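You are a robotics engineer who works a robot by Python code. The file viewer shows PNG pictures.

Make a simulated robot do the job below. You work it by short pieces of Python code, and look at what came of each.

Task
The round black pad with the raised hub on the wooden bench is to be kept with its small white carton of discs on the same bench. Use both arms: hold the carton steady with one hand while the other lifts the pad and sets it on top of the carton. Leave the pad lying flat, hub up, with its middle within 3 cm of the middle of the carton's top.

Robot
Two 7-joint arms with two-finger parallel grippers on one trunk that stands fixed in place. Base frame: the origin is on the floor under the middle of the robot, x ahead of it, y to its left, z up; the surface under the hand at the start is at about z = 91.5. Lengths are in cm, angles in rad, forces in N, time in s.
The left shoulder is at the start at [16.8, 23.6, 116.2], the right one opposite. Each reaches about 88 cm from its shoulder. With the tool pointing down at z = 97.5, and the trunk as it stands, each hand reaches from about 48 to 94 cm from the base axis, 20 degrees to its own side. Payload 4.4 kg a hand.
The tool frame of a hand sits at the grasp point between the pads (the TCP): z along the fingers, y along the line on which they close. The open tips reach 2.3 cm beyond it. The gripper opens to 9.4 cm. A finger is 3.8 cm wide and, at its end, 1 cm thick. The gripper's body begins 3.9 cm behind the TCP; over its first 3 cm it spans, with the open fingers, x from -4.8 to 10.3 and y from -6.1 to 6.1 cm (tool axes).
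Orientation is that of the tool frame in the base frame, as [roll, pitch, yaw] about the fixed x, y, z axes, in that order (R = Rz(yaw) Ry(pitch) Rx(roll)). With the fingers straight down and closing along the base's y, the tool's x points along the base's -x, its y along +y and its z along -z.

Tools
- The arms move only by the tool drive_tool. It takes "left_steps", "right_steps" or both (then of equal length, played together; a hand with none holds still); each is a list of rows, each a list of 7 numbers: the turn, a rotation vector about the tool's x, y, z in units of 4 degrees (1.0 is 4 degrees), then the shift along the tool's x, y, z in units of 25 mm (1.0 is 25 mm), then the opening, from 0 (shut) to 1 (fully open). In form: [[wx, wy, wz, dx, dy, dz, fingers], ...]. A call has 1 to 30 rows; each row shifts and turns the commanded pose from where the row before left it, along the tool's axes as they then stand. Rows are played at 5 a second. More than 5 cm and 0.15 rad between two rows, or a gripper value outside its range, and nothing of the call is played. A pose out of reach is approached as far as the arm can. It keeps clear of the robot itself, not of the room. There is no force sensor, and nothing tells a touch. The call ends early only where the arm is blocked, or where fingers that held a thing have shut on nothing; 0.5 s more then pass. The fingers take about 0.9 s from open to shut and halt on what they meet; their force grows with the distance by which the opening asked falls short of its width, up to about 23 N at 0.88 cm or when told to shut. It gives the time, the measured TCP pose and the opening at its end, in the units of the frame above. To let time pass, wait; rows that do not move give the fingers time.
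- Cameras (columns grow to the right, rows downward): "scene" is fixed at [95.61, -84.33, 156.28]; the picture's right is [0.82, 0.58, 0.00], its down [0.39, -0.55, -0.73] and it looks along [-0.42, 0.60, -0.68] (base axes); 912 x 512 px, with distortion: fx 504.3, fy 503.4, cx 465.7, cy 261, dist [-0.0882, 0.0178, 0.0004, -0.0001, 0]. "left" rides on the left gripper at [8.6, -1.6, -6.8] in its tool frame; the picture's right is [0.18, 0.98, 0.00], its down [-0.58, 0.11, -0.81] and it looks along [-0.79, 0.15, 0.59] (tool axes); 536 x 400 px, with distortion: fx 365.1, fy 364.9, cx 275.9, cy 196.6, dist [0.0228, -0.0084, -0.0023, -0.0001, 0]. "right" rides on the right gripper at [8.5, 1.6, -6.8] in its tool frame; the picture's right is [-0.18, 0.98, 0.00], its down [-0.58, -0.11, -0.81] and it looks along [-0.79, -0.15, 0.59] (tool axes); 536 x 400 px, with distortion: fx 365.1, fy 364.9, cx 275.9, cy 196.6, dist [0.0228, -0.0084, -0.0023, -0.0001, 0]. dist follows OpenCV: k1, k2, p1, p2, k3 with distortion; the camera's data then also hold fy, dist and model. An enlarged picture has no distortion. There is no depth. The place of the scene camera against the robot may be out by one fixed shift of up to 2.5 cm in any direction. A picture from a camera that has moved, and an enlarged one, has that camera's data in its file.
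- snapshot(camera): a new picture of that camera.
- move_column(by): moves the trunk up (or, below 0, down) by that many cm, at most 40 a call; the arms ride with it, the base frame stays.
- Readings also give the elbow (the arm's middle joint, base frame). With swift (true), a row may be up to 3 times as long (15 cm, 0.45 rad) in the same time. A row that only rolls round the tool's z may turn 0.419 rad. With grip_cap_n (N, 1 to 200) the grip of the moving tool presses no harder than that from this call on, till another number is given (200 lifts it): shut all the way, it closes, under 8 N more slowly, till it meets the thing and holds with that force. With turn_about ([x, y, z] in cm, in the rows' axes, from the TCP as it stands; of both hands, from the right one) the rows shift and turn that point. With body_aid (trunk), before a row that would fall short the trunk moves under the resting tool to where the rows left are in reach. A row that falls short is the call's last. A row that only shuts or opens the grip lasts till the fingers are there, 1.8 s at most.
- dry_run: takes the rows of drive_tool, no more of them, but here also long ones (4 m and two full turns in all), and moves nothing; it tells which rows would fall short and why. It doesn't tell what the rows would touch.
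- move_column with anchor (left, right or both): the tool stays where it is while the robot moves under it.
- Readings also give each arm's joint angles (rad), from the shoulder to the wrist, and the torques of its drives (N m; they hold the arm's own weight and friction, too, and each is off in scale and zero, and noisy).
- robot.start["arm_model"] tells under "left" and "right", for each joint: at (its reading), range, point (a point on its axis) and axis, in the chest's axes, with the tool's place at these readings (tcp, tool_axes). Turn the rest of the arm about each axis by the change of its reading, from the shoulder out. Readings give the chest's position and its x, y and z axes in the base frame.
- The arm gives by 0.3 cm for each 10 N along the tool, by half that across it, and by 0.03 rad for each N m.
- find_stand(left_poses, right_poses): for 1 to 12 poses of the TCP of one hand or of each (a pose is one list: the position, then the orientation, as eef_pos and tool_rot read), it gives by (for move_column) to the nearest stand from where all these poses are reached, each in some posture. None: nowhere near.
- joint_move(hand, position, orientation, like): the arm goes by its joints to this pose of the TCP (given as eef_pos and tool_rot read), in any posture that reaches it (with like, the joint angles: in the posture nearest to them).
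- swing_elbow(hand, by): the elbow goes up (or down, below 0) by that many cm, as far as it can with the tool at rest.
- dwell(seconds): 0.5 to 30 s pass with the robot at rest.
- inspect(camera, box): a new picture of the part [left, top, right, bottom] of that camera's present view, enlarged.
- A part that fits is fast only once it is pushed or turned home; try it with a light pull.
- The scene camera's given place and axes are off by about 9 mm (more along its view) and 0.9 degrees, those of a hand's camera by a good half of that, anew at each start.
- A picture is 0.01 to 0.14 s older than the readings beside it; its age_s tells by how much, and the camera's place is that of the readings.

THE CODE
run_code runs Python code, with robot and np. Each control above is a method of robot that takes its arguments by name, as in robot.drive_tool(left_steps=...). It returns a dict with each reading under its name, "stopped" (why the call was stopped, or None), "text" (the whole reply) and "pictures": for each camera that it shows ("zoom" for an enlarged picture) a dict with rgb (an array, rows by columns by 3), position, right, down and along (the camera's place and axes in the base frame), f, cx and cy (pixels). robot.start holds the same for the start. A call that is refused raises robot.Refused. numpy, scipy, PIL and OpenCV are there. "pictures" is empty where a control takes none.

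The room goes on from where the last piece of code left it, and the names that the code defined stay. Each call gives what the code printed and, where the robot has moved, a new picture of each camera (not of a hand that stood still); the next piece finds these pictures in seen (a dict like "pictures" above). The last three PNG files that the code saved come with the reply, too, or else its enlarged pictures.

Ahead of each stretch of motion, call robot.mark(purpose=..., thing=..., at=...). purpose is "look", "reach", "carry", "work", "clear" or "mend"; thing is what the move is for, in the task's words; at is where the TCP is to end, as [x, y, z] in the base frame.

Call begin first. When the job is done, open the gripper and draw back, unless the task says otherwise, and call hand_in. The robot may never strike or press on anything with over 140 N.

Request:
begin()

```text
The code runs in /workdir/runs/start0.
time_s: 0.0
left_eef_pos: [45.37, -7.1, 118.17]
left_tool_rot: [-3.141, 0.0, 3.14]
left_finger_gap: 9.39
left_joint angles: [2.009, 0.529, -0.888, 1.951, -1.285, 1.908, -1.21]
left_joint torques: [15.86, 5.43, 6.18, -3.02, -0.23, 0.42, 0.28]
left_elbow: [53.96, 24.25, 121.84]
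right_eef_pos: [45.68, -47.27, 115.62]
right_tool_rot: [3.14, 0.0, 3.141]
right_finger_gap: 9.42
right_joint angles: [0.091, 1.604, 0.78, 2.053, 1.847, -2.007, 0.583]
right_joint torques: [5.36, 18.5, 9.97, -2.4, -0.02, 0.11, -0.15]
right_elbow: [18.27, -61.76, 116.33]
trunk travel left (down, up): [-15.5, 23.3]
chest position: [12.1, -0.04, 114.79]
chest axes: [[0.9371, 0.0, -0.3489], [0.0, 1.0, 0.0], [0.3489, 0.0, 0.9371]]
at 0 s; pictures: scene, right, left
```

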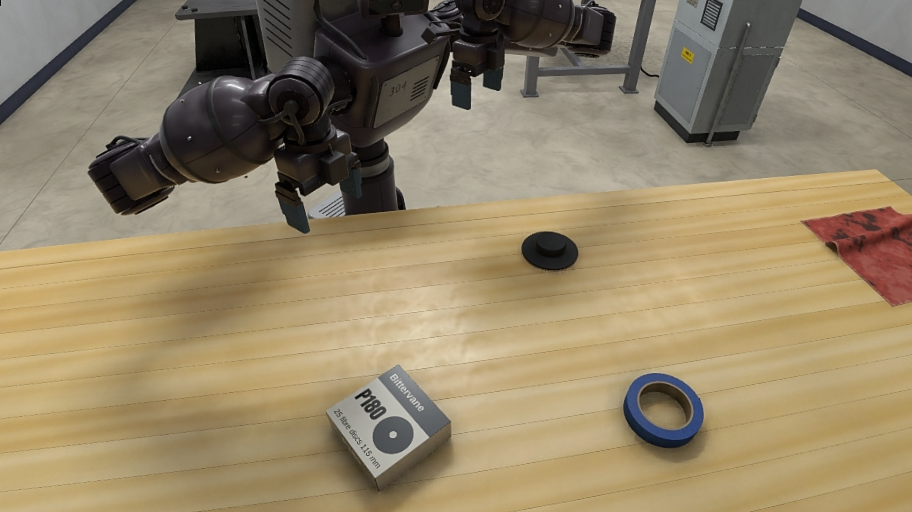

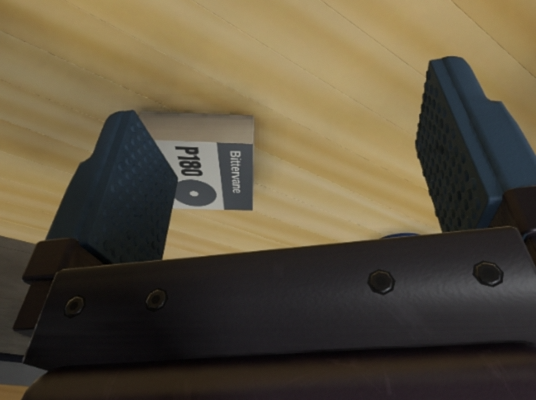

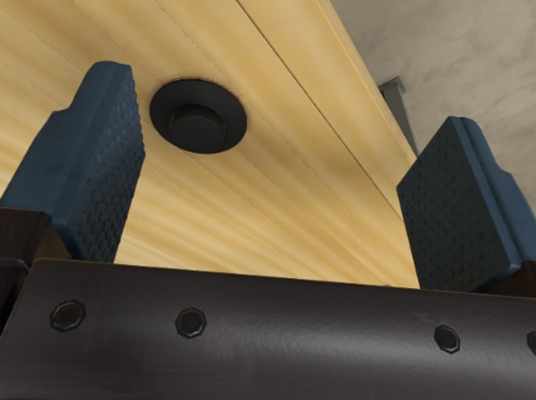

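```python
s=robot.start
print(s.keys())
for k,v in s['pictures'].items():
    print(k,{a:b for a,b in v.items() if a!='rgb'})
print(s['arm_model'])
r1=robot.inspect(camera='scene',box=[310,350,470,500])
r2=robot.inspect(camera='scene',box=[505,215,595,285])
for r in (r1,r2):
    print({a:b for a,b in r['pictures']['zoom'].items() if a!='rgb'}, r['pictures']['zoom']['rgb'].shape)
```

```text
dict_keys(['stopped', 'text', 'time_s', 'left_eef_pos', 'left_tool_rot', 'left_finger_gap', 'left_joint angles', 'left_joint torques', 'left_elbow', 'right_eef_pos', 'right_tool_rot', 'right_finger_gap', 'right_joint angles', 'right_joint torques', 'right_elbow', 'trunk travel left (down, up)', 'chest position', 'chest axes', 'pictures', 'arm_model'])
scene {'position': array([ 95.61, -84.33, 156.28]), 'right': array([0.8171, 0.5764, 0.    ]), 'down': array([ 0.3909, -0.5541, -0.7349]), 'along': array([-0.4237,  0.6006, -0.6781]), 'f': 504.3, 'cx': 465.7, 'cy': 261.0, 'fy': 503.4, 'dist': array([-0.0882,  0.0178,  0.0004, -0.0001,  0.    ]), 'model': 'radial', 'age_s': 0.041}
right {'position': array([ 37.29, -45.66, 122.51]), 'right': array([0.1848, 0.9827, 0.0016]), 'down': array([ 0.5806, -0.1105,  0.8066]), 'along': array([ 0.7929, -0.1482, -0.591 ]), 'f': 365.1, 'cx': 275.9, 'cy': 196.6, 'fy': 364.9, 'dist': array([ 0.0228, -0.0084, -0.0023, -0.0001,  0.    ]), 'model': 'radial', 'age_s': 0.019}
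left {'position': array([ 36.69,  -8.64, 125.03]), 'right': array([-1.852e-01,  9.827e-01, -5.000e-04]), 'down': array([0.5818, 0.1099, 0.8059]), 'along': array([ 0.792 ,  0.1489, -0.592 ]), 'f': 365.1, 'cx': 275.9, 'cy': 196.6, 'fy': 364.9, 'dist': array([ 0.0228, -0.0084, -0.0023, -0.0001,  0.    ]), 'model': 'radial', 'age_s': 0.016}
{'left': {'at': [2.00852, 0.52918, -0.88925, 1.9518, -1.28439, 1.90747, -1.21004], 'range': [[-1.15192, 2.96706], [-0.40143, 2.56563], [-2.56563, 2.56563], [0.03491, 2.51327], [-2.86234, 2.86234], [-2.00713, 2.00713], [-3.00197, 3.00197]], 'point': [[2.0, 17.08, 0.0], [3.98, 23.56, 2.97], [13.89, 24.63, 8.16], [36.66, 24.22, 21.5], [34.4, 13.66, 25.46], [24.36, -7.09, 30.0], [26.28, -7.09, 24.84]], 'axis': [[0.0, -0.9553, -0.2955], [-0.4239, -0.2677, 0.8653], [-0.882, -0.0951, -0.4615], [0.4589, -0.3962, -0.7953], [0.4275, 0.8831, -0.1933], [0.8768, -0.353, 0.3265], [-0.3489, 0.0, 0.9371]], 'slides': [False, False, False, False, False, False, False], 'tcp': [30.01, -7.09, 14.82], 'tool_axes': [[-0.9371, -0.0001, -0.3489], [-0.0001, 1.0, 0.0], [0.3489, 0.0, -0.9371]]}, 'right': {'at': [0.09146, 1.60378, 0.78051, 2.05163, 1.84708, -2.00748, 0.58346], 'range': [[-1.15192, 2.96706], [-0.40143, 2.56563], [-2.56563, 2.56563], [0.03491, 2.51327], [-2.86234, 2.86234], [-2.00713, 2.00713], [-3.00197, 3.00197]], 'point': [[2.0, -17.08, 0.0], [2.2, -24.48, 0.01], [2.47, -35.7, 0.39], [5.15, -61.75, 3.7], [12.37, -58.98, 12.21], [25.56, -47.25, 27.73], [27.48, -47.25, 22.58]], 'axis': [[0.0, -0.9553, 0.2955], [-0.9958, -0.027, -0.0872], [0.0241, -0.9991, 0.034], [-0.7633, 0.0036, 0.646], [0.5612, 0.499, 0.6604], [0.516, -0.8348, 0.1922], [0.349, 0.0, -0.9371]], 'slides': [False, False, False, False, False, False, False], 'tcp': [31.21, -47.25, 12.55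], 'tool_axes': [[-0.9371, 0.0004, -0.349], [0.0004, 1.0, 0.0001], [0.349, 0.0, -0.9371]]}}
{'position': array([ 95.61, -84.33, 156.28]), 'right': array([0.8171, 0.5764, 0.    ]), 'down': array([ 0.3909, -0.5541, -0.7349]), 'along': array([-0.4237,  0.6006, -0.6781]), 'f': 1652.7, 'cx': 710.9, 'cy': -292.9, 'age_s': 0.041} (514, 912, 3)
{'position': array([ 95.61, -84.33, 156.28]), 'right': array([0.8171, 0.5764, 0.    ]), 'down': array([ 0.3909, -0.5541, -0.7349]), 'along': array([-0.4237,  0.6006, -0.6781]), 'f': 3675.4, 'cx': -161.5, 'cy': 337.9, 'age_s': 0.041} (514, 912, 3)
at 0 s; pictures: 002_zoom.png, 003_zoom.png
```

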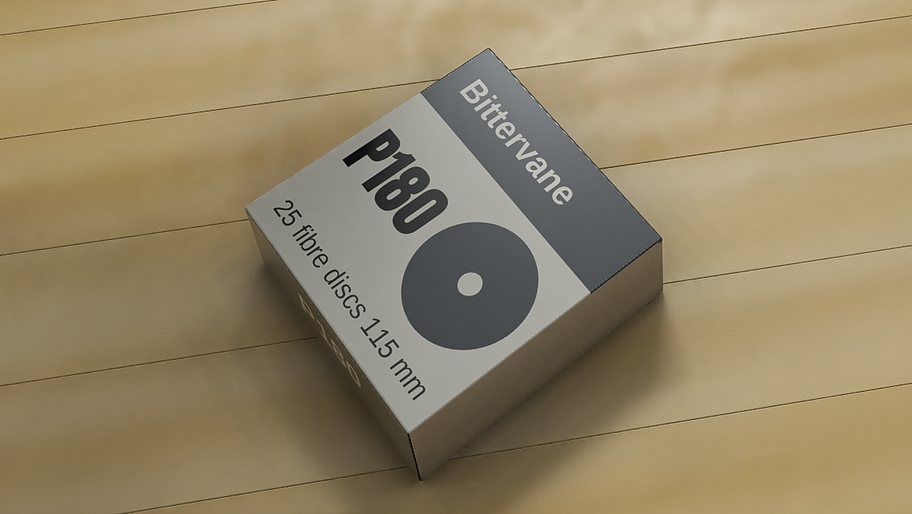

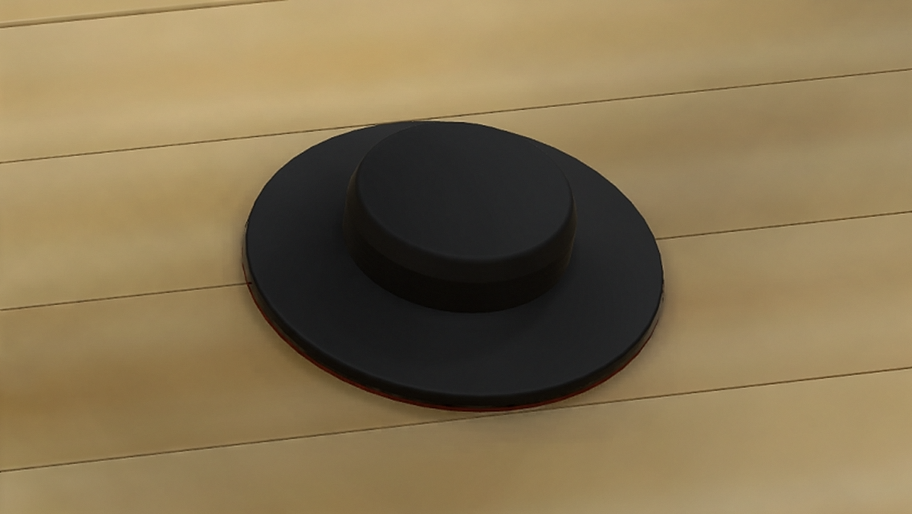

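```python
zc=r1['pictures']['zoom']; zp=r2['pictures']['zoom']
r3=robot.inspect(camera='right',box=[120,90,280,230]); zr=r3['pictures']['zoom']
r4=robot.inspect(camera='left',box=[135,60,265,170]); zl=r4['pictures']['zoom']
for z in (zr,zl): print({a:b for a,b in z.items() if a!='rgb'}, z['rgb'].shape)
def ray(p,u,v):
    import cv2
    if 'dist' in p and p['dist'] is not None:
        K=np.array([[p['f'],0,p['cx']],[0,p.get('fy',p['f']),p['cy']],[0,0,1]])
        x,y=cv2.undistortPoints(np.array([[[u,v]]],float),K,np.array(p['dist']))[0,0]
    else:
        x=(u-p['cx'])/p['f'];y=(v-p['cy'])/p['f']
    d=x*np.array(p['right'])+y*np.array(p['down'])+np.array(p['along'])
    return np.array(p['position']),d/np.linalg.norm(d)
def onz(p,u,v,z):
    o,d=ray(p,u,v);return o+d*(z-o[2])/d[2]
def proj(p,P):
    import cv2
    q=np.array(P,float)-p['position']
    c=np.array([q@p['right'],q@p['down'],q@p['along']])
    x,y=c[0]/c[2],c[1]/c[2]
    if 'dist' in p and p['dist'] is not None:
        k1,k2,p1,p2,k3=p['dist'];r2=x*x+y*y;k=1+k1*r2+k2*r2*r2+k3*r2**3
        x,y=x*k+2*p1*x*y+p2*(r2+2*x*x),y*k+p1*(r2+2*y*y)+2*p2*x*y
    return np.array([p['cx']+p['f']*x,p['cy']+p.get('fy',p['f'])*y])
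def tri(*obs):
    A=np.zeros((3,3));b=np.zeros(3);R=[]
    for p,u,v in obs:
        o,d=ray(p,u,v);M=np.eye(3)-np.outer(d,d);A+=M;b+=M@o;R.append((o,M))
    X=np.linalg.solve(A,b);return X,[round(float(np.linalg.norm(M@(X-o))),2) for o,M in R]
np.set_printoptions(precision=2,suppress=True)
for uv in [(420,481),(663,290),(265,262)]: print('bot',onz(zc,*uv,91.5))
for z in (95,96,96.5,97):
    print(z,[onz(zc,*uv,z) for uv in [(409,433),(662,238),(488,48),(246,209)]])
print('pad',onz(zp,453,275,91.9),onz(zp,465,190,94.5))
```

```text
{'position': array([ 37.29, -45.66, 122.51]), 'right': array([0.1848, 0.9827, 0.0016]), 'down': array([ 0.5806, -0.1105,  0.8066]), 'along': array([ 0.7929, -0.1482, -0.591 ]), 'f': 1034.2, 'cx': 482.1, 'cy': 300.8, 'age_s': 0.019} (396, 536, 3)
{'position': array([ 36.69,  -8.64, 125.03]), 'right': array([-1.852e-01,  9.827e-01, -5.000e-04]), 'down': array([0.5818, 0.1099, 0.8059]), 'along': array([ 0.792 ,  0.1489, -0.592 ]), 'f': 1319.6, 'cx': 541.2, 'cy': 491.0, 'age_s': 0.016} (396, 536, 3)
bot [ 71.25 -69.14  91.5 ]
bot [ 74.22 -57.48  91.5 ]
bot [ 59.68 -66.19  91.5 ]
95 [array([ 71.04, -68.9 ,  95.  ]), array([ 74.  , -57.14,  95.  ]), array([ 62.13, -54.15,  95.  ]), array([ 59.25, -65.96,  95.  ])]
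96 [array([ 71.44, -69.16,  96.  ]), array([ 74.36, -57.59,  96.  ]), array([ 62.68, -54.65,  96.  ]), array([ 59.84, -66.26,  96.  ])]
96.5 [array([ 71.64, -69.28,  96.5 ]), array([ 74.53, -57.81,  96.5 ]), array([ 62.95, -54.89,  96.5 ]), array([ 60.14, -66.41,  96.5 ])]
97 [array([ 71.84, -69.41,  97.  ]), array([ 74.71, -58.03,  97.  ]), array([ 63.22, -55.14,  97.  ]), array([ 60.43, -66.56,  97.  ])]
pad [ 67.19 -15.99  91.9 ] [ 67.02 -15.63  94.5 ]
at 0 s; pictures: 004_zoom.png, 005_zoom.png
```

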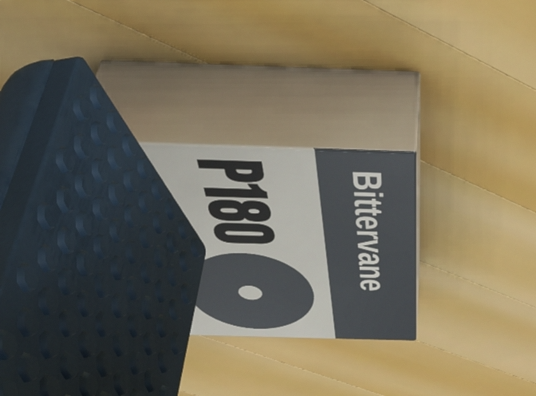

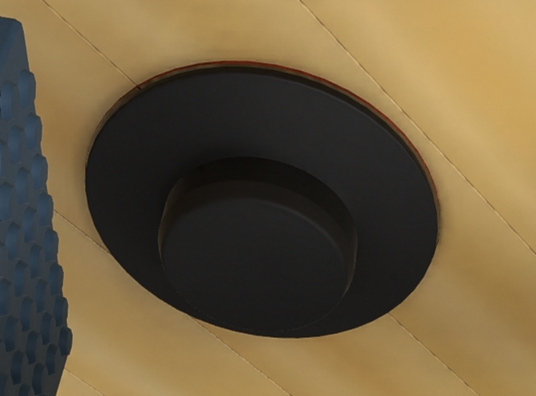

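```python
pairs=[((488,48),(416,152)),((662,238),(416,340)),((470,284),(250,293)),((420,93),(314,148)),((590,292),(335,338))]
for a,b in pairs: print(tri((zc,*a),(zr,*b)), onz(zr,*b,95.7), onz(zc,*a,95.7))
print(onz(zr,419,71,91.5),onz(zr,100,62,91.5))
for z in (95,95.5,96,96.5):print(z,onz(zr,416,152,z))
def circ(P):
    P=np.array(P);A=np.c_[2*P[:,:2],np.ones(len(P))];c=np.linalg.lstsq(A,(P[:,:2]**2).sum(1),rcond=None)[0]
    r=np.sqrt(c[2]+c[0]**2+c[1]**2);return c[:2],round(r,2),round(np.std(np.linalg.norm(P[:,:2]-c[:2],axis=1)),3)
print('left base',circ([onz(zl,*uv,91.5) for uv in [(100,123),(139,85),(180,67),(230,61),(290,68),(350,91),(400,130),(430,178)]]))
print('left rimtop',circ([onz(zl,*uv,92.2) for uv in [(85,180),(108,252),(160,300),(230,331),(300,337),(360,327),(410,295),(436,245)]]))
print('scene base',circ([onz(zp,*uv,91.5) for uv in [(249,289),(290,345),(360,388),(480,412),(560,400),(630,365),(660,315)]]))
print('scene rimtop',circ([onz(zp,*uv,92.2) for uv in [(248,220),(290,160),(370,127),(560,150),(620,190),(657,240)]]))
for z in (93.5,94,94.5,95):
    print(z,'hub scene',circ([onz(zp,*uv,z) for uv in [(357,180),(380,139),(440,121),(520,138),(572,200),(540,245),(480,259),(400,238)]]),
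      'left',circ([onz(zl,*uv,z) for uv in [(165,255),(190,212),(245,198),(310,215),(348,265),(330,310),(270,332),(195,310)]]))
```

```text
(array([ 62.94, -53.74,  95.93]), [0.9, 0.9]) [ 63.74 -53.06  95.7 ] [ 62.51 -54.5   95.7 ]
(array([ 74.64, -56.61,  95.93]), [0.96, 0.96]) [ 75.7  -55.95  95.7 ] [ 74.25 -57.46  95.7 ]
(array([ 69.84, -62.69,  96.05]), [0.91, 0.91]) [ 70.81 -62.17  95.7 ] [ 69.27 -63.38  95.7 ]
(array([ 62.14, -57.28,  95.91]), [0.85, 0.85]) [ 62.84 -56.66  95.7 ] [ 61.66 -57.97  95.7 ]
(array([ 73.79, -60.17,  95.99]), [0.93, 0.93]) [ 74.84 -59.58  95.7 ] [ 73.32 -60.93  95.7 ]
[ 63.56 -53.05  91.5 ] [ 60.83 -65.03  91.5 ]
95 [ 64.43 -53.25  95.  ]
95.5 [ 63.93 -53.11  95.5 ]
96 [ 63.44 -52.97  96.  ]
96.5 [ 62.95 -52.84  96.5 ]
left base (array([ 67.62, -12.16]), np.float64(5.71), np.float64(0.009))
left rimtop (array([ 67.51, -12.11]), np.float64(5.68), np.float64(0.025))
scene base (array([ 66.87, -15.28]), np.float64(5.54), np.float64(0.025))
scene rimtop (array([ 66.91, -15.54]), np.float64(5.47), np.float64(0.017))
93.5 hub scene (array([ 66.5 , -14.48]), np.float64(2.8), np.float64(0.037)) left (array([ 68.48, -12.17]), np.float64(3.01), np.float64(0.073))
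94 hub scene (array([ 66.73, -15.04]), np.float64(2.78), np.float64(0.037)) left (array([ 67.98, -12.11]), np.float64(2.96), np.float64(0.071))
94.5 hub scene (array([ 66.96, -15.6 ]), np.float64(2.75), np.float64(0.036)) left (array([ 67.47, -12.05]), np.float64(2.91), np.float64(0.07))
95 hub scene (array([ 67.19, -16.15]), np.float64(2.73), np.float64(0.036)) left (array([ 66.97, -12.  ]), np.float64(2.86), np.float64(0.069))
at 0 s; pictures: none, as the robot has not moved
```

```python
from scipy.spatial.transform import Rotation as Rot
def Rtool(az,tilt,roll=0):
    # fingers point towards azimuth az (deg), tilt from straight down (deg); roll about tool z
    R0=np.diag([-1.,1,-1])
    return Rot.from_euler('z',az,degrees=True).as_matrix()@Rot.from_euler('y',-tilt,degrees=True).as_matrix()@R0@Rot.from_euler('z',roll,degrees=True).as_matrix()
def pose(p,R): return [float(x) for x in p]+[float(x) for x in Rot.from_matrix(R).as_euler('xyz')]
print(Rtool(-60,60))
for P in ([68.2,-60.5,99],[66.5,-57.5,99],[63.5,-53,97.5]):
  for tilt in (0,30,50,70,85):
    for roll in (0,180):
        try:
            r=robot.find_stand(left_poses=[pose(P,Rtool(-62,tilt,roll))])
            print(P,tilt,roll,r['text'][:200].replace('\n',' | '))
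        except robot.Refused as e: print('ref',e)
```

```text
[[-0.25  0.87  0.43]
 [ 0.43  0.5  -0.75]
 [-0.87  0.   -0.5 ]]
[68.2, -60.5, 99] 0 0 by: None
[68.2, -60.5, 99] 0 180 by: None
[68.2, -60.5, 99] 30 0 by: None
[68.2, -60.5, 99] 30 180 by: None
[68.2, -60.5, 99] 50 0 by: None
[68.2, -60.5, 99] 50 180 by: None
[68.2, -60.5, 99] 70 0 by: None
[68.2, -60.5, 99] 70 180 by: None
[68.2, -60.5, 99] 85 0 by: None
[68.2, -60.5, 99] 85 180 by: None
[66.5, -57.5, 99] 0 0 by: None
[66.5, -57.5, 99] 0 180 by: None
[66.5, -57.5, 99] 30 0 by: None
[66.5, -57.5, 99] 30 180 by: None
[66.5, -57.5, 99] 50 0 by: None
[66.5, -57.5, 99] 50 180 by: None
[66.5, -57.5, 99] 70 0 by: None
[66.5, -57.5, 99] 70 180 by: None
[66.5, -57.5, 99] 85 0 by: None
[66.5, -57.5, 99] 85 180 by: None
[63.5, -53, 97.5] 0 0 by: None
[63.5, -53, 97.5] 0 180 by: None
[63.5, -53, 97.5] 30 0 by: None
[63.5, -53, 97.5] 30 180 by: None
[63.5, -53, 97.5] 50 0 by: None
[63.5, -53, 97.5] 50 180 by: None
[63.5, -53, 97.5] 70 0 by: None
[63.5, -53, 97.5] 70 180 by: None
[63.5, -53, 97.5] 85 0 by: None
[63.5, -53, 97.5] 85 180 by: None
at 0 s; pictures: scene
```

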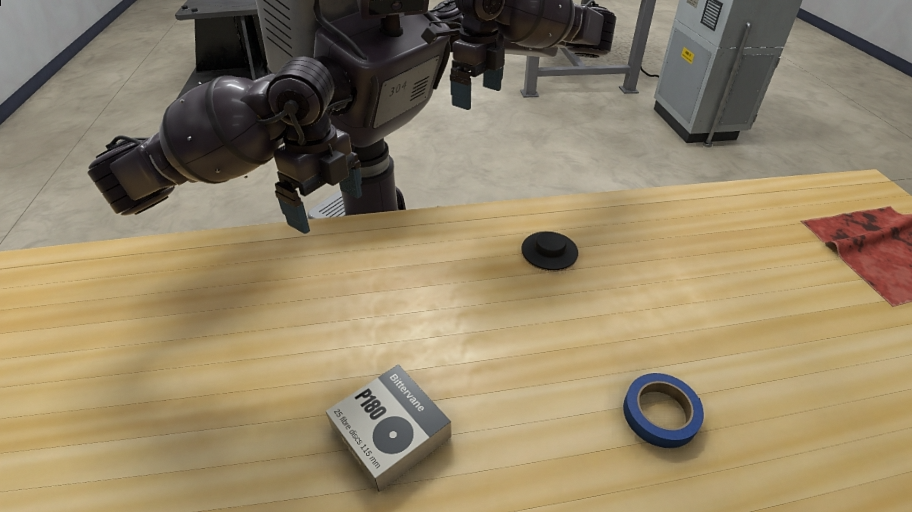

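```python
import time
sh=np.array([16.8,23.6])
t=time.time()
def fs(L=None,Rr=None):
    kw={}
    if L: kw['left_poses']=L
    if Rr: kw['right_poses']=Rr
    r=robot.find_stand(**kw); return r.get('by')
for x in (50,58,64,68):
  for tilt in (0,45,75):
    out=[]
    for y in (-20,-28,-32,-36,-40,-44,-48,-52,-56):
        az=np.degrees(np.arctan2(y-sh[1],x-sh[0]))
        out.append((y,fs([pose([x,y,98.5],Rtool(az,tilt,180 if tilt else 0))])))
    print(x,tilt,out)
print(time.time()-t)
```

```text
50 0 [(-20, 0.0), (-28, 0.0), (-32, None), (-36, None), (-40, None), (-44, None), (-48, None), (-52, None), (-56, None)]
50 45 [(-20, 0.0), (-28, 0.0), (-32, 0.0), (-36, 0.0), (-40, None), (-44, None), (-48, None), (-52, None), (-56, None)]
50 75 [(-20, 0.0), (-28, 0.0), (-32, 0.0), (-36, 0.0), (-40, 0.0), (-44, None), (-48, None), (-52, None), (-56, None)]
58 0 [(-20, -10.0), (-28, -10.0), (-32, None), (-36, None), (-40, None), (-44, None), (-48, None), (-52, None), (-56, None)]
58 45 [(-20, 0.0), (-28, 0.0), (-32, 0.0), (-36, 0.0), (-40, None), (-44, None), (-48, None), (-52, None), (-56, None)]
58 75 [(-20, 0.0), (-28, 0.0), (-32, 0.0), (-36, 0.0), (-40, 0.0), (-44, None), (-48, None), (-52, None), (-56, None)]
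64 0 [(-20, -10.0), (-28, None), (-32, None), (-36, None), (-40, None), (-44, None), (-48, None), (-52, None), (-56, None)]
64 45 [(-20, 0.0), (-28, -10.0), (-32, -10.0), (-36, 0.0), (-40, None), (-44, None), (-48, None), (-52, None), (-56, None)]
64 75 [(-20, 0.0), (-28, 0.0), (-32, -10.0), (-36, -10.0), (-40, 0.0), (-44, None), (-48, None), (-52, None), (-56, None)]
68 0 [(-20, -10.0), (-28, None), (-32, None), (-36, None), (-40, None), (-44, None), (-48, None), (-52, None), (-56, None)]
68 45 [(-20, 0.0), (-28, -10.0), (-32, -10.0), (-36, 0.0), (-40, None), (-44, None), (-48, None), (-52, None), (-56, None)]
68 75 [(-20, 0.0), (-28, -10.0), (-32, -10.0), (-36, -10.0), (-40, 0.0), (-44, None), (-48, None), (-52, None), (-56, None)]
5.949579238891602
at 0 s; pictures: scene
```

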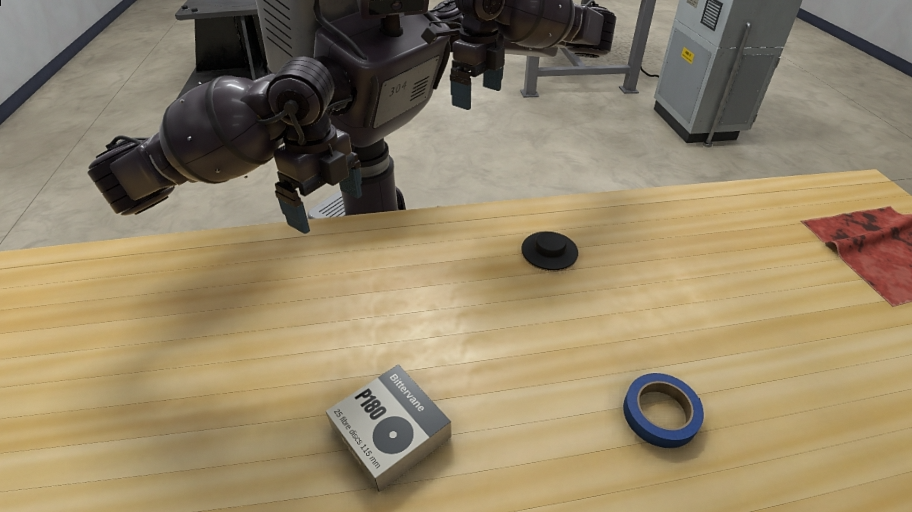

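```python
S=s['pictures']['scene'];PR=s['pictures']['right'];PL=s['pictures']['left']
print('edge',[onz(S,*uv,91.5) for uv in [(2,250),(300,219),(600,193),(878,170)]],'tape',onz(S,663,412,92.5))
def Rof(r,h): return Rot.from_euler('xyz',r[h+'_tool_rot']).as_matrix()
def tool_on_y(p,r,h,u,v,y):
    o,d=ray(p,u,v);R=Rof(r,h);o=R.T@(o-np.array(r[h+'_eef_pos']));d=R.T@d
    return o+d*(y-o[1])/d[1]
for uv in [(133,110),(177,178),(163,260),(78,241),(110,160)]: print('R-',tool_on_y(PR,s,'right',*uv,-4.7))
for uv in [(431,61),(415,145),(442,232),(489,200)]: print('R+',tool_on_y(PR,s,'right',*uv,4.7))
for uv in [(130,66),(145,155),(115,262)]: print('L-',tool_on_y(PL,s,'left',*uv,-4.7))
for uv in [(449,117),(397,187),(419,287),(512,265)]: print('L+',tool_on_y(PL,s,'left',*uv,4.7))
a=robot.inspect(camera='scene',box=[230,50,400,240])
b=robot.inspect(camera='scene',box=[420,0,540,115])
c=robot.inspect(camera='right',box=[0,0,536,400])
```

```text
edge [array([-25.99, -79.95,  91.5 ]), array([ 19.08, -36.38,  91.5 ]), array([66.74,  8.78, 91.5 ]), array([121.09,  61.49,  91.5 ])] tape [ 97.21 -37.64  92.5 ]
R- [ 1.09 -4.7   2.87]
R- [-2.64 -4.7   2.87]
R- [-2.84 -4.7  -0.84]
R- [ 1.41 -4.7  -2.39]
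R- [ 1.32 -4.7   0.39]
R+ [1.76 4.7  2.07]
R+ [-1.67  4.7   2.18]
R+ [-1.66  4.7  -1.36]
R+ [ 1.74  4.7  -2.61]
L- [ 1.23 -4.7   3.05]
L- [-3.02 -4.7   3.22]
L- [-3.1  -4.7  -1.47]
L+ [2.54 4.7  1.27]
L+ [-0.79  4.7   1.25]
L+ [-0.94  4.7  -2.49]
L+ [ 2.58  4.7  -3.42]
at 0 s; pictures: 146_zoom.png, 147_zoom.png, 148_zoom.png
```

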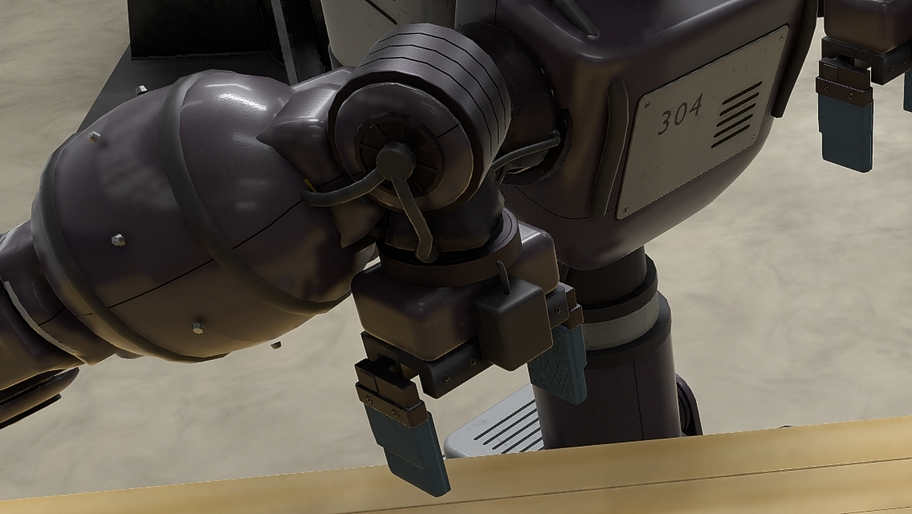

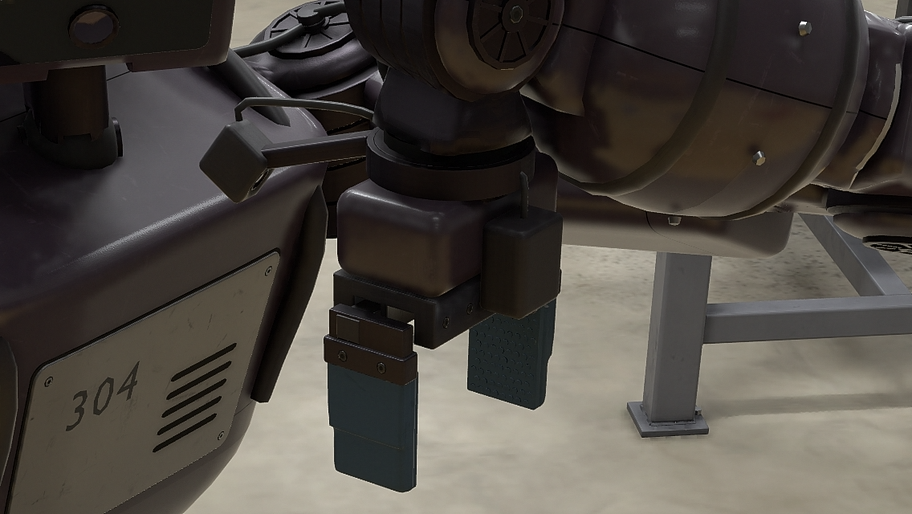

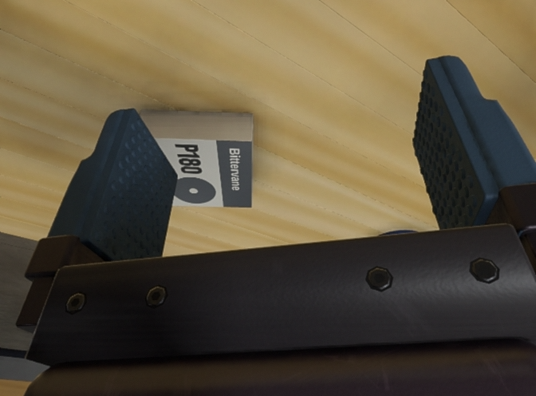

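```python
from PIL import Image, ImageDraw
import cv2
def up(p,k=2): return Image.fromarray(np.clip(255*(p['rgb']/255.)**0.6,0,255).astype(np.uint8)).resize((p['rgb'].shape[1]*k,p['rgb'].shape[0]*k),Image.LANCZOS)
def drawfingers(p,r,h,k=2,im=None):
    im=im or up(p,k);d=ImageDraw.Draw(im);R=Rof(r,h);t=np.array(r[h+'_eef_pos']);g=r[h+'_finger_gap']/2
    for sg in (-1,1):
        pts=[(1.9,sg*g,-2.3),(1.9,sg*g,2.3),(-1.9,sg*g,2.3),(-1.9,sg*g,-2.3)]
        d.line([tuple((proj(p,t+R@np.array(q))+.5)*k) for q in pts],fill=(255,0,0))
        d.line([tuple((proj(p,t+R@np.array(q))+.5)*k) for q in [(1.9,sg*g,2.3),(1.9,sg*(g+1),2.3),(1.9,sg*(g+1),0)]],fill=(0,255,0))
    return im
drawfingers(PR,s,'right').save('fr.png');drawfingers(PL,s,'left').save('fl.png')
```

```text
at 0 s; pictures: fr.png, fl.png
```

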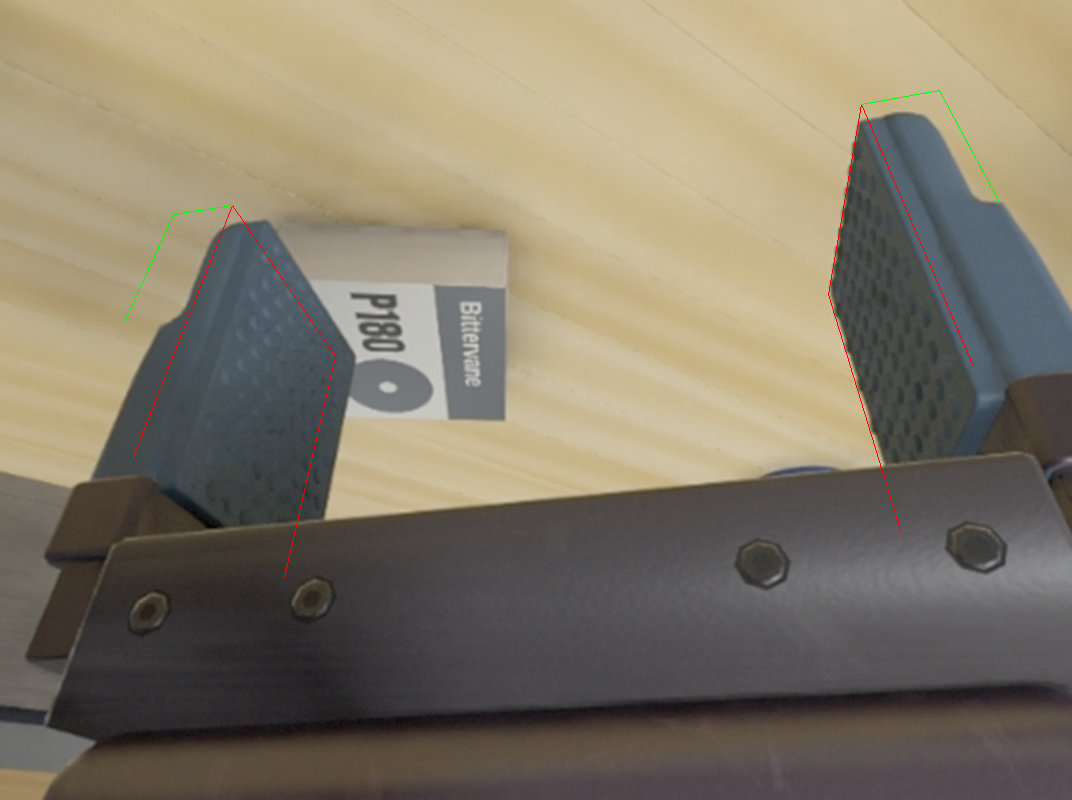

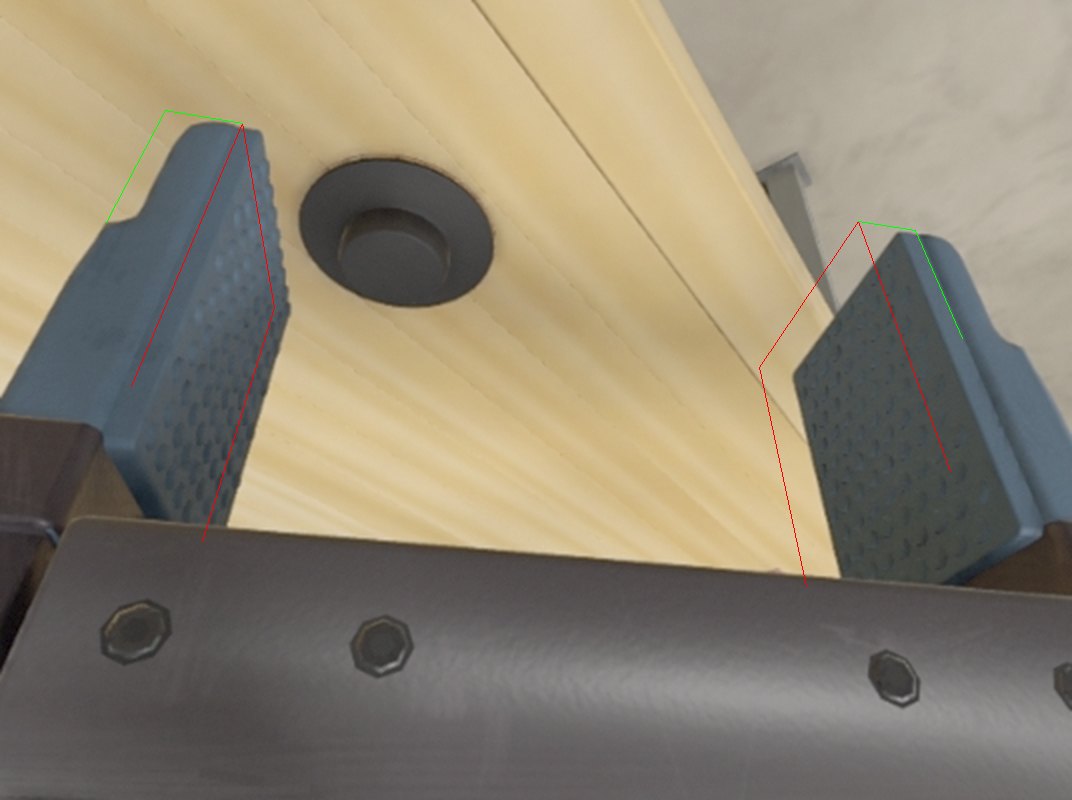

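```python
from scipy.optimize import least_squares
def toolcam(p,r,h):
    R=Rof(r,h);q=dict(p);q['position']=R.T@(p['position']-np.array(r[h+'_eef_pos']))
    for k in('right','down','along'):q[k]=R.T@p[k]
    return q
def corr(p,c):
    M=np.c_[p['right'],p['down'],p['along']];q=dict(p);q['position']=p['position']+M@c[:3]
    M2=M@Rot.from_rotvec(np.radians(c[3:6])).as_matrix()
    q['right'],q['down'],q['along']=M2.T;return q
TR=toolcam(PR,s,'right');TL=toolcam(PL,s,'left')
fo={'R':[('tn',-1,268,221),('tf',-1,355,358),('tn',1,861,121),('tf',1,830,292),('rt',-1,156,482),('rt',1,979,400),('s1',-1,312,598),('s1',1,763,564),('s2',-1,149,612),('s2',1,976,547)],
    'L':[('tn',-1,261,131),('tf',-1,290,312),('tn',1,899,233),('tf',1,794,376),('rt',-1,121,458),('rt',1,1023,531),('s1',-1,381,646),('s1',1,894,678),('s2',-1,136,631)]}
padL=[(100,123),(139,85),(180,67),(230,61),(290,68),(350,91),(400,130),(430,178)]
padS=[(249,289),(290,345),(360,388),(480,412),(560,400),(630,365),(660,315)]
rimL=[(85,180),(108,252),(160,300),(230,331),(300,337),(360,327),(410,295),(436,245)]
rimS=[(248,220),(290,160),(370,127),(560,150),(620,190),(657,240)]
hubS=[(357,180),(380,139),(440,121),(520,138),(572,200),(540,245),(480,259),(400,238)]
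hubL=[(165,255),(190,212),(245,198),(310,215),(348,265),(330,310),(270,332),(195,310)]
names='a b c xs zs y1 y2 zt cx cy yaw w hc px py pr hr hh rh bv du dv'.split()
x0=np.r_[np.zeros(18),1.85,2.25,-2.7,2.2,-5,2.5,4.6,91.5,68.2,-60.5,-13.4,6.1,4.3,67.6,-12.2,5.75,.7,3,2.9,2.4,3,-1]
def cpt(g,u,v,z):
    a=np.radians(g['yaw']);return np.array([g['cx']+u*np.cos(a)-v*np.sin(a),g['cy']+u*np.sin(a)+v*np.cos(a),g['zt']+z])
extra=[]
def res(x):
    cR,cL,cS=x[:6],x[6:12],x[12:18];g=dict(zip(names,x[18:]));e=[]
    e+=list(cR[:3]/.35)+list(cR[3:]/.35)+list(cL[:3]/.35)+list(cL[3:]/.35)+list(cS[:3]/1.3)+list(cS[3:]/.6)
    e+=[(g['a']-1.85)/.05,(g['b']-2.25)/.05,(g['zt']-91.5)/.4]
    for k,T,c in(('R',TR,cR),('L',TL,cL)):
        q=corr(T,c)
        for n,sg,u,v in fo[k]:
            P={'tn':(g['a'],sg*4.7,g['b']),'tf':(-g['a'],sg*4.7,g['b']),'rt':(g['a'],sg*4.7,g['c']),'s1':(g['xs'],sg*g['y1'],g['zs']),'s2':(g['xs'],sg*g['y2'],g['zs'])}[n]
            e+=list((proj(q,P)-(np.array([u,v])/2-.5))/(1.5 if n[0]!='s' else .7))
    w,h=g['w'],g['hc']
    q=corr(zc,cS)
    for P,uv in [((w,-w,h),(409,433)),((w,w,h),(662,238)),((-w,w,h),(488,48)),((-w,-w,h),(246,209)),((w,-w,0),(420,481)),((w,w,0),(663,290)),((g['du'],g['dv'],h),(470,284)),((-w,g['bv'],h),(420,93)),((w,g['bv'],h),(590,292))]:
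        e+=list((proj(q,cpt(g,*P))-uv)/1.5)
    q=corr(zr,cR)
    for P,uv in [((w,w,h),(416,340)),((-w,w,h),(416,152)),((-w,w,0),(419,71)),((-w,-w,0),(100,62)),((g['du'],g['dv'],h),(250,293)),((-w,g['bv'],h),(314,148)),((w,g['bv'],h),(335,338))]:
        e+=list((proj(q,cpt(g,*P))-uv)/1.5)
    for p,c,sets in((zl,cL,(padL,rimL,hubL)),(zp,cS,(padS,rimS,hubS))):
        q=corr(p,c)
        for pts,z,r,sg in zip(sets,(0,g['hr'],g['hh']),(g['pr'],g['pr']-.05,g['rh']),(.05,.05,.1)):
            for uv in pts: e.append((np.linalg.norm(onz(q,*uv,g['zt']+z)[:2]-[g['px'],g['py']])-r)/sg)
    for f in extra: e+=f(cR,cL,cS,g)
    return np.array(e)
def solve():
    global X,G,cR,cL,cS
    o=least_squares(res,x0);X=o.x;G=dict(zip(names,X[18:]));cR,cL,cS=X[:6],X[6:12],X[12:18]
    sd=np.sqrt(np.diag(np.linalg.inv(o.jac.T@o.jac)))
    print('chi2',2*o.cost,len(o.fun),cR,cL,cS);print({n:(round(float(v),2),round(float(t),2)) for n,v,t in zip(names,X[18:],sd[18:])})
solve()
```

```text
chi2 83.86650896148996 136 [-0.27  0.11 -0.52  0.28  0.11  0.27] [-0.38 -0.13  0.54  0.25 -0.24 -0.  ] [ 1.37 -1.02 -1.63 -0.14  0.21 -0.53]
{'a': (1.82, 0.02), 'b': (2.25, 0.05), 'c': (-2.81, 0.06), 'xs': (2.48, 0.07), 'zs': (-4.66, 0.06), 'y1': (2.13, 0.02), 'y2': (3.87, 0.04), 'zt': (91.31, 0.2), 'cx': (68.01, 0.19), 'cy': (-60.7, 0.15), 'yaw': (-13.71, 0.21), 'w': (6.19, 0.04), 'hc': (4.37, 0.06), 'px': (67.68, 0.19), 'py': (-12.62, 0.1), 'pr': (5.72, 0.04), 'hr': (0.47, 0.07), 'hh': (2.78, 0.05), 'rh': (2.88, 0.03), 'bv': (2.47, 0.04), 'du': (2.76, 0.06), 'dv': (-1.0, 0.05)}
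at 0 s; pictures: none, as the robot has not moved
```

```python
def rows_from(P0,R0,poses):
    out=[];p=np.array(P0,float);R=R0.copy()
    for q,Q,f in poses:
        d=R.T@(np.array(q)-p)/2.5;w=np.degrees(Rot.from_matrix(R.T@Q).as_rotvec())/4
        out.append([float(v) for v in (*w,*d,f)]);p=np.array(q,float);R=Q
    return out
cmd={h:(np.array(s[h+'_eef_pos']),Rof(s,h),1.0) for h in('left','right')}
def dry(L=None,Rr=None):
    kw={}
    if L: kw['left_steps']=rows_from(*cmd['left'][:2],L)
    if Rr: kw['right_steps']=rows_from(*cmd['right'][:2],Rr)
    try: return robot.dry_run(**kw)
    except robot.Refused as e: return {'text':'REFUSED '+str(e)}
ZT=G['zt'];ZC=ZT+G['hc'];C0=np.array([G['cx'],G['cy']]);YAW=G['yaw']
def hold_pose(C,yaw,tilt,d=1.7,dz=0):
    R=Rtool(yaw+90,tilt);v=np.array([-np.sin(np.radians(yaw)),np.cos(np.radians(yaw))])
    k=np.r_[np.array(C)+v*(-G['w']+d),ZC+dz]
    return k-R@np.array([1.85,0,2.25]),R,1.0
for tilt in(25,35,45):
    a=hold_pose(C0,YAW,tilt,dz=5);b=hold_pose(C0,YAW,tilt);c=hold_pose([60,-33],YAW,tilt)
    r=dry(Rr=[a,b,c]);print(tilt,b[0],r['text'], fs(Rr=[pose(*b[:2]),pose(*c[:2])]))
print(r.keys())
```

```text
25 [ 67.12 -64.35  98.51] every row is in reach -10.0
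35 [ 67.   -64.83  98.59] every row is in reach -10.0
45 [ 66.88 -65.33  98.59] every row is in reach -10.0
dict_keys(['stopped', 'text', 'every row is in reach', 'pictures'])
at 0 s; pictures: scene
```

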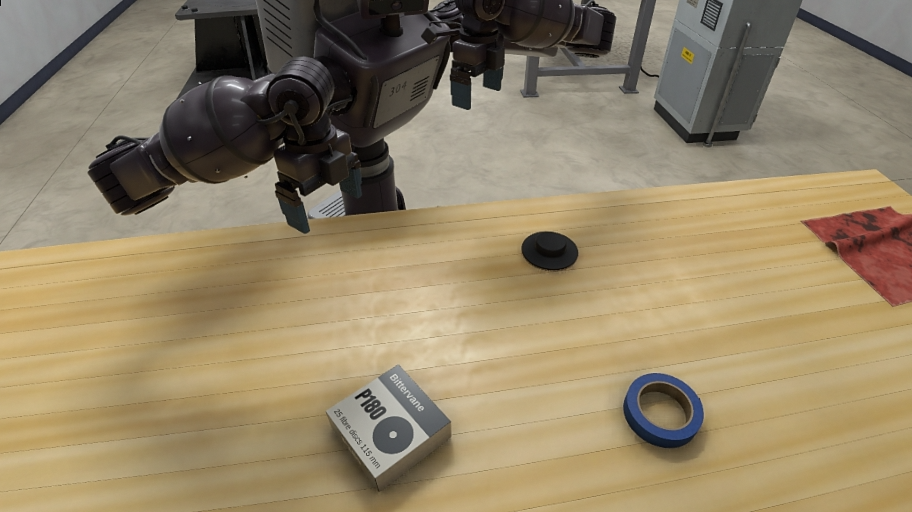

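```python
PAD=np.array([G['px'],G['py']])
def grip_pose(c,zbase,az,tilt,f,back=0.2,h=1.1):
    R=Rtool(az,tilt);a=np.array([np.cos(np.radians(az)),np.sin(np.radians(az))])
    k=np.r_[np.array(c)-a*back,zbase+h]
    return k-R@np.array([1.85,0,2.25]),R,f
def vdir(y): return np.array([-np.sin(np.radians(y)),np.cos(np.radians(y))])
def trial(C1,yaw1,az0,az1,tl=35,tr=40):
    a=hold_pose(C0,YAW,tr,dz=5);b=hold_pose(C0,YAW,tr);c=hold_pose(C1,yaw1,tr)
    T=np.array(C1)+vdir(yaw1)*0.9
    L=[cmd['left'],cmd['left'],grip_pose(PAD,ZT+5,az0,tl,1),grip_pose(PAD,ZT,az0,tl,.63),grip_pose(PAD,ZC+4,az0,tl,.63),grip_pose(T+vdir(yaw1)*3,ZC+3,az1,tl,.63),grip_pose(T,ZC,az1,tl,.63),grip_pose(T,ZC,az1,tl,.78)]
    return dry(L,[a,b,c,c,c,c,c,c])['text'].replace('\n',' | ')
for C1 in([68,-31],[64,-31],[64,-34],[60,-31],[60,-34],[56,-34]):
    for az1 in(-65,-80,-95):
        print(C1,az1,trial(C1,YAW,-45,az1)[:420])
```

```text
[68, -31] -65 every row is in reach
[68, -31] -80 left hand would fall short: row 6, 7, 8 (row 6: joint 7 at its end (1 is at the shoulder); short by 4.2 cm and 0.175 rad; another posture of the arm reaches the last pose; with body_aid the robot looks for a place from which the rows are in reach)
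[68, -31] -95 left hand would fall short: row 6, 7, 8 (row 6: joint 7 at its end (1 is at the shoulder); short by 7.2 cm and 0.436 rad; another posture of the arm reaches the last pose; with body_aid the robot looks for a place from which the rows are in reach)
[64, -31] -65 every row is in reach
[64, -31] -80 left hand would fall short: row 6, 7, 8 (row 6: joint 7 at its end (1 is at the shoulder); short by 2.2 cm and 0.105 rad; another posture of the arm reaches the last pose; with body_aid the robot looks for a place from which the rows are in reach)
[64, -31] -95 left hand would fall short: row 6, 7, 8 (row 6: joint 7 at its end (1 is at the shoulder); short by 6.4 cm and 0.384 rad; another posture of the arm reaches the last pose; with body_aid the robot looks for a place from which the rows are in reach)
[64, -34] -65 every row is in reach
[64, -34] -80 left hand would fall short: row 6, 7, 8 (row 6: joint 7 at its end (1 is at the shoulder); short by 3.1 cm and 0.105 rad; another posture of the arm reaches the last pose; with body_aid the robot looks for a place from which the rows are in reach)
[64, -34] -95 left hand would fall short: row 6, 7, 8 (row 6: joint 7 at its end (1 is at the shoulder); short by 7.7 cm and 0.384 rad; another posture of the arm reaches the last pose; with body_aid the robot looks for a place from which the rows are in reach)
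[60, -31] -65 every row is in reach
[60, -31] -80 every row is in reach
[60, -31] -95 left hand would fall short: row 6, 7, 8 (row 6: joint 7 at its end (1 is at the shoulder); short by 5.3 cm and 0.297 rad; another posture of the arm reaches the last pose; with body_aid the robot looks for a place from which the rows are in reach)
[60, -34] -65 every row is in reach
[60, -34] -80 left hand would fall short: row 7, 8 (row 7: joint 7 at its end (1 is at the shoulder); short by 4.5 cm and 0.017 rad; another posture of the arm reaches the last pose; with body_aid the robot looks for a place from which the rows are in reach)
[60, -34] -95 left hand would fall short: row 6, 7, 8 (row 6: joint 7 at its end (1 is at the shoulder); short by 6.7 cm and 0.314 rad; another posture of the arm reaches the last pose; with body_aid the robot looks for a place from which the rows are in reach)
[56, -34] -65 every row is in reach
[56, -34] -80 every row is in reach
[56, -34] -95 left hand would fall short: row 6, 7, 8 (row 6: joint 7 at its end (1 is at the shoulder); short by 5.4 cm and 0.227 rad; another posture of the arm reaches the last pose; with body_aid the robot looks for a place from which the rows are in reach)
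at 0 s; pictures: scene
```

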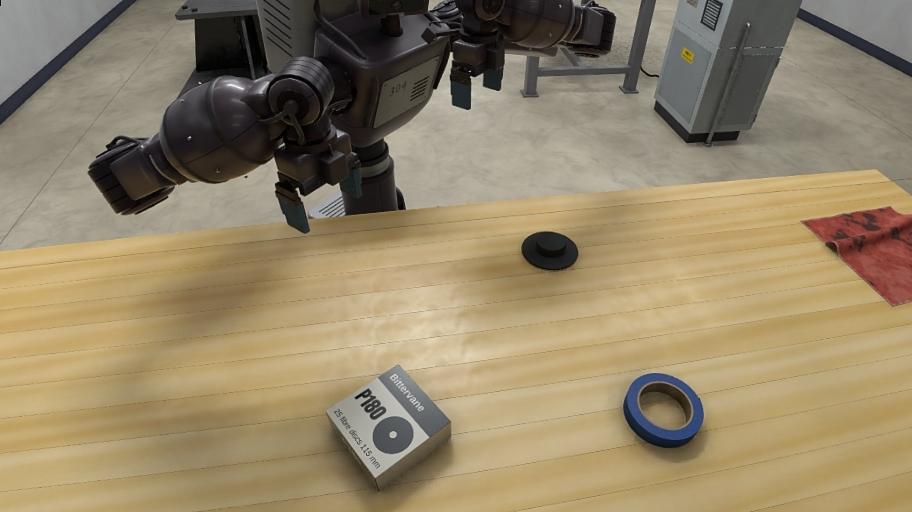

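```python
from scipy.spatial import cKDTree
def boxpts(x,y,z,st=.3):
    a=[np.linspace(l,h,max(2,int((h-l)/st)+1)) for l,h in(x,y,z)];P=np.array(np.meshgrid(*a)).reshape(3,-1).T
    m=np.zeros(len(P),bool)
    for i,(l,h) in enumerate((x,y,z)): m|=np.isclose(P[:,i],l)|np.isclose(P[:,i],h)
    return P[m]
def handpts(p,R,f,side):
    g=f*4.7;B=[]
    for sg in(-1,1):
        B+= [boxpts((-1.9,1.9),sorted((sg*g,sg*(g+1))),(0,2.3),.2),boxpts((-2,2),sorted((sg*g,sg*(g+1.4))),(-5,0))]
    B+=[boxpts((-3,3),(-5.8,5.8),(-10,-3.9),.5),boxpts((-4.8,-3),(-2.5,2.5),(-10,-3.9),.5),boxpts((-5.5,5.5),(-5.5,5.5),(-21,-11),1),boxpts((7.5,11.9),(side*1.6-1.7,side*1.6+1.7),(-9.8,-5.6),.5)]
    return np.vstack(B)@R.T+p
def padpts(c,z):
    t=np.linspace(0,2*np.pi,120);return np.vstack([np.c_[c[0]+r*np.cos(t),c[1]+r*np.sin(t),t*0+z+h] for r,h in((5.75,0),(5.75,.5),(4.4,.8),(3,1.1),(3,2),(2.9,2.8))])
def clear(A,B): return round(float(cKDTree(A).query(B)[0].min()),2)
for tr in(35,45,50):
  for yaw1 in(YAW,0,12,25):
    C1=np.array([62,-34]);H=handpts(*hold_pose(C1,yaw1,tr),1);T=C1+vdir(yaw1)*.9
    print(tr,round(yaw1),[ (tl,[clear(H,handpts(*grip_pose(T,ZC,-62,tl,f),-1)) for f in(.63,.78)]) for tl in (25,35,40)],'pad',[clear(H,padpts(T+vdir(yaw1)*k*.7,ZC+k)) for k in(0,1,2,3)],'minz',round(H[:,2].min()-ZT,1))
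AM=s['arm_model']
def fk(h,q,cp=None,ca=None):
    m=AM[h];R=np.eye(3);t=np.zeros(3);pts=[];ax=[]
    for i in range(7):
        p=np.array(m['point'][i]);a=np.array(m['axis'][i]);a/=np.linalg.norm(a)
        pts.append(R@p+t);ax.append(R@a)
        Q=Rot.from_rotvec(a*(q[i]-m['at'][i])).as_matrix();t=t+R@(p-Q@p);R=R@Q
    cp=np.array(s['chest position'] if cp is None else cp);ca=np.array(s['chest axes'] if ca is None else ca).T
    return ca@(R@np.array(m['tcp'])+t)+cp,ca@R@np.array(m['tool_axes']).T,np.array(pts)@ca.T+cp,np.array(ax)@ca.T
print(fk('left',s['left_joint angles'])[:2])
def track(h,q,poses,n=25):
    q=np.array(q,float);rg=np.array(AM[h]['range'])
    for P,Q,_ in poses:
        p0,R0=fk(h,q)[:2];w=Rot.from_matrix(R0.T@Q).as_rotvec()
        for t in np.linspace(0,1,n)[1:]:
            for it in range(4):
                p,R,pts,ax=fk(h,q);e=np.r_[(p0+(P-p0)*t-p)/30,Rot.from_matrix(R0@Rot.from_rotvec(w*t).as_matrix()@R.T).as_rotvec()]
                J=np.r_[np.cross(ax,p-pts).T/30,ax.T];q=np.clip(q+J.T@np.linalg.solve(J@J.T+1e-3*np.eye(6),e),rg[:,0],rg[:,1])
        p,R,pts,ax=fk(h,q);print(h,q,'err',round(np.linalg.norm(P-p),2),'elbow',pts[3],'wrist',pts[5])
    return q
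for tr in (35,45):
    track('right',s['right_joint angles'],[hold_pose(C0,YAW,tr,dz=5),hold_pose(C0,YAW,tr),hold_pose([62,-34],12,tr)])
T=np.array([62,-34])+vdir(12)*.9
track('left',s['left_joint angles'],[grip_pose(PAD,ZT+5,-45,35,1),grip_pose(PAD,ZT,-45,35,1),grip_pose(T,ZC,-62,35,1)]);
```

```text
35 -14 [(25, [0.13, 0.13]), (35, [0.69, 0.46]), (40, [0.97, 0.44])] pad [0.59, 0.25, 0.25, 1.0] minz 4.3
35 0 [(25, [0.22, 0.22]), (35, [1.26, 0.56]), (40, [1.26, 0.56])] pad [0.59, 0.25, 0.25, 1.0] minz 4.3
35 12 [(25, [0.22, 0.22]), (35, [1.11, 0.49]), (40, [1.19, 0.49])] pad [0.59, 0.25, 0.25, 1.0] minz 4.3
35 25 [(25, [0.49, 0.09]), (35, [0.67, 0.19]), (40, [0.86, 0.3])] pad [0.59, 0.27, 0.27, 1.01] minz 4.3
45 -14 [(25, [0.6, 0.54]), (35, [1.06, 0.54]), (40, [1.07, 0.57])] pad [0.8, 0.64, 0.5, 1.04] minz 2.8
45 0 [(25, [1.11, 0.75]), (35, [1.46, 0.75]), (40, [1.46, 0.76])] pad [0.8, 0.64, 0.5, 1.04] minz 2.8
45 12 [(25, [0.67, 0.6]), (35, [1.15, 0.6]), (40, [1.3, 0.6])] pad [0.8, 0.64, 0.5, 1.04] minz 2.8
45 25 [(25, [0.58, 0.08]), (35, [0.73, 0.24]), (40, [0.96, 0.47])] pad [0.8, 0.65, 0.51, 1.04] minz 2.8
50 -14 [(25, [1.14, 0.54]), (35, [1.17, 0.57]), (40, [1.19, 0.6])] pad [0.9, 0.81, 0.73, 1.15] minz 1.7
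50 0 [(25, [1.49, 0.87]), (35, [1.57, 0.87]), (40, [1.57, 0.87])] pad [0.9, 0.81, 0.73, 1.15] minz 1.7
50 12 [(25, [0.92, 0.66]), (35, [1.27, 0.67]), (40, [1.37, 0.67])] pad [0.9, 0.81, 0.73, 1.15] minz 1.7
50 25 [(25, [0.58, 0.09]), (35, [0.74, 0.25]), (40, [0.98, 0.51])] pad [0.9, 0.81, 0.73, 1.15] minz 1.7
(array([ 45.41,  -7.14, 118.27]), array([[-1., -0.,  0.],
       [-0.,  1., -0.],
       [-0., -0., -1.]]))
right [ 1.1   1.3  -0.16  0.73  1.68 -1.89 -1.62] err 0.0 elbow [ 35.73 -56.01 110.48] wrist [ 64.8  -73.86 116.86]
right [ 1.03  1.27 -0.15  0.72  1.68 -1.83 -1.67] err 0.0 elbow [ 35.36 -55.85 108.18] wrist [ 64.8  -73.86 111.86]
right [ 0.82  1.16 -0.13  1.62  1.82 -1.76 -1.28] err 0.0 elbow [ 32.63 -55.53 101.87] wrist [ 64.81 -47.25 111.86]
right [ 1.16  1.26 -0.09  0.56  1.71 -1.96 -1.69] err 0.0 elbow [ 37.26 -55.03 110.42] wrist [ 64.16 -76.45 115.04]
right [ 1.1   1.22 -0.09  0.54  1.7  -1.9  -1.76] err 0.0 elbow [ 37.19 -54.7  108.25] wrist [ 64.17 -76.45 110.04]
right [ 0.79  1.08 -0.03  1.54  1.9  -1.82 -1.3 ] err 0.0 elbow [ 32.7  -54.29  99.21] wrist [ 65.37 -49.86 110.04]
left [ 1.71  0.54 -1.14  1.66 -2.1   1.2  -2.43] err 0.0 elbow [ 53.81  27.68 110.23] wrist [ 61.13  -6.07 113.58]
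left [ 1.64  0.52 -1.18  1.64 -2.18  1.14 -2.42] err 0.0 elbow [ 53.3   27.71 107.46] wrist [ 61.13  -6.07 108.58]
left [ 1.85  0.06 -1.17  1.18 -2.02  1.09 -2.69] err 0.0 elbow [ 51.16   9.11 110.77] wrist [ 57.46 -24.94 112.96]
at 0 s; pictures: none, as the robot has not moved
```

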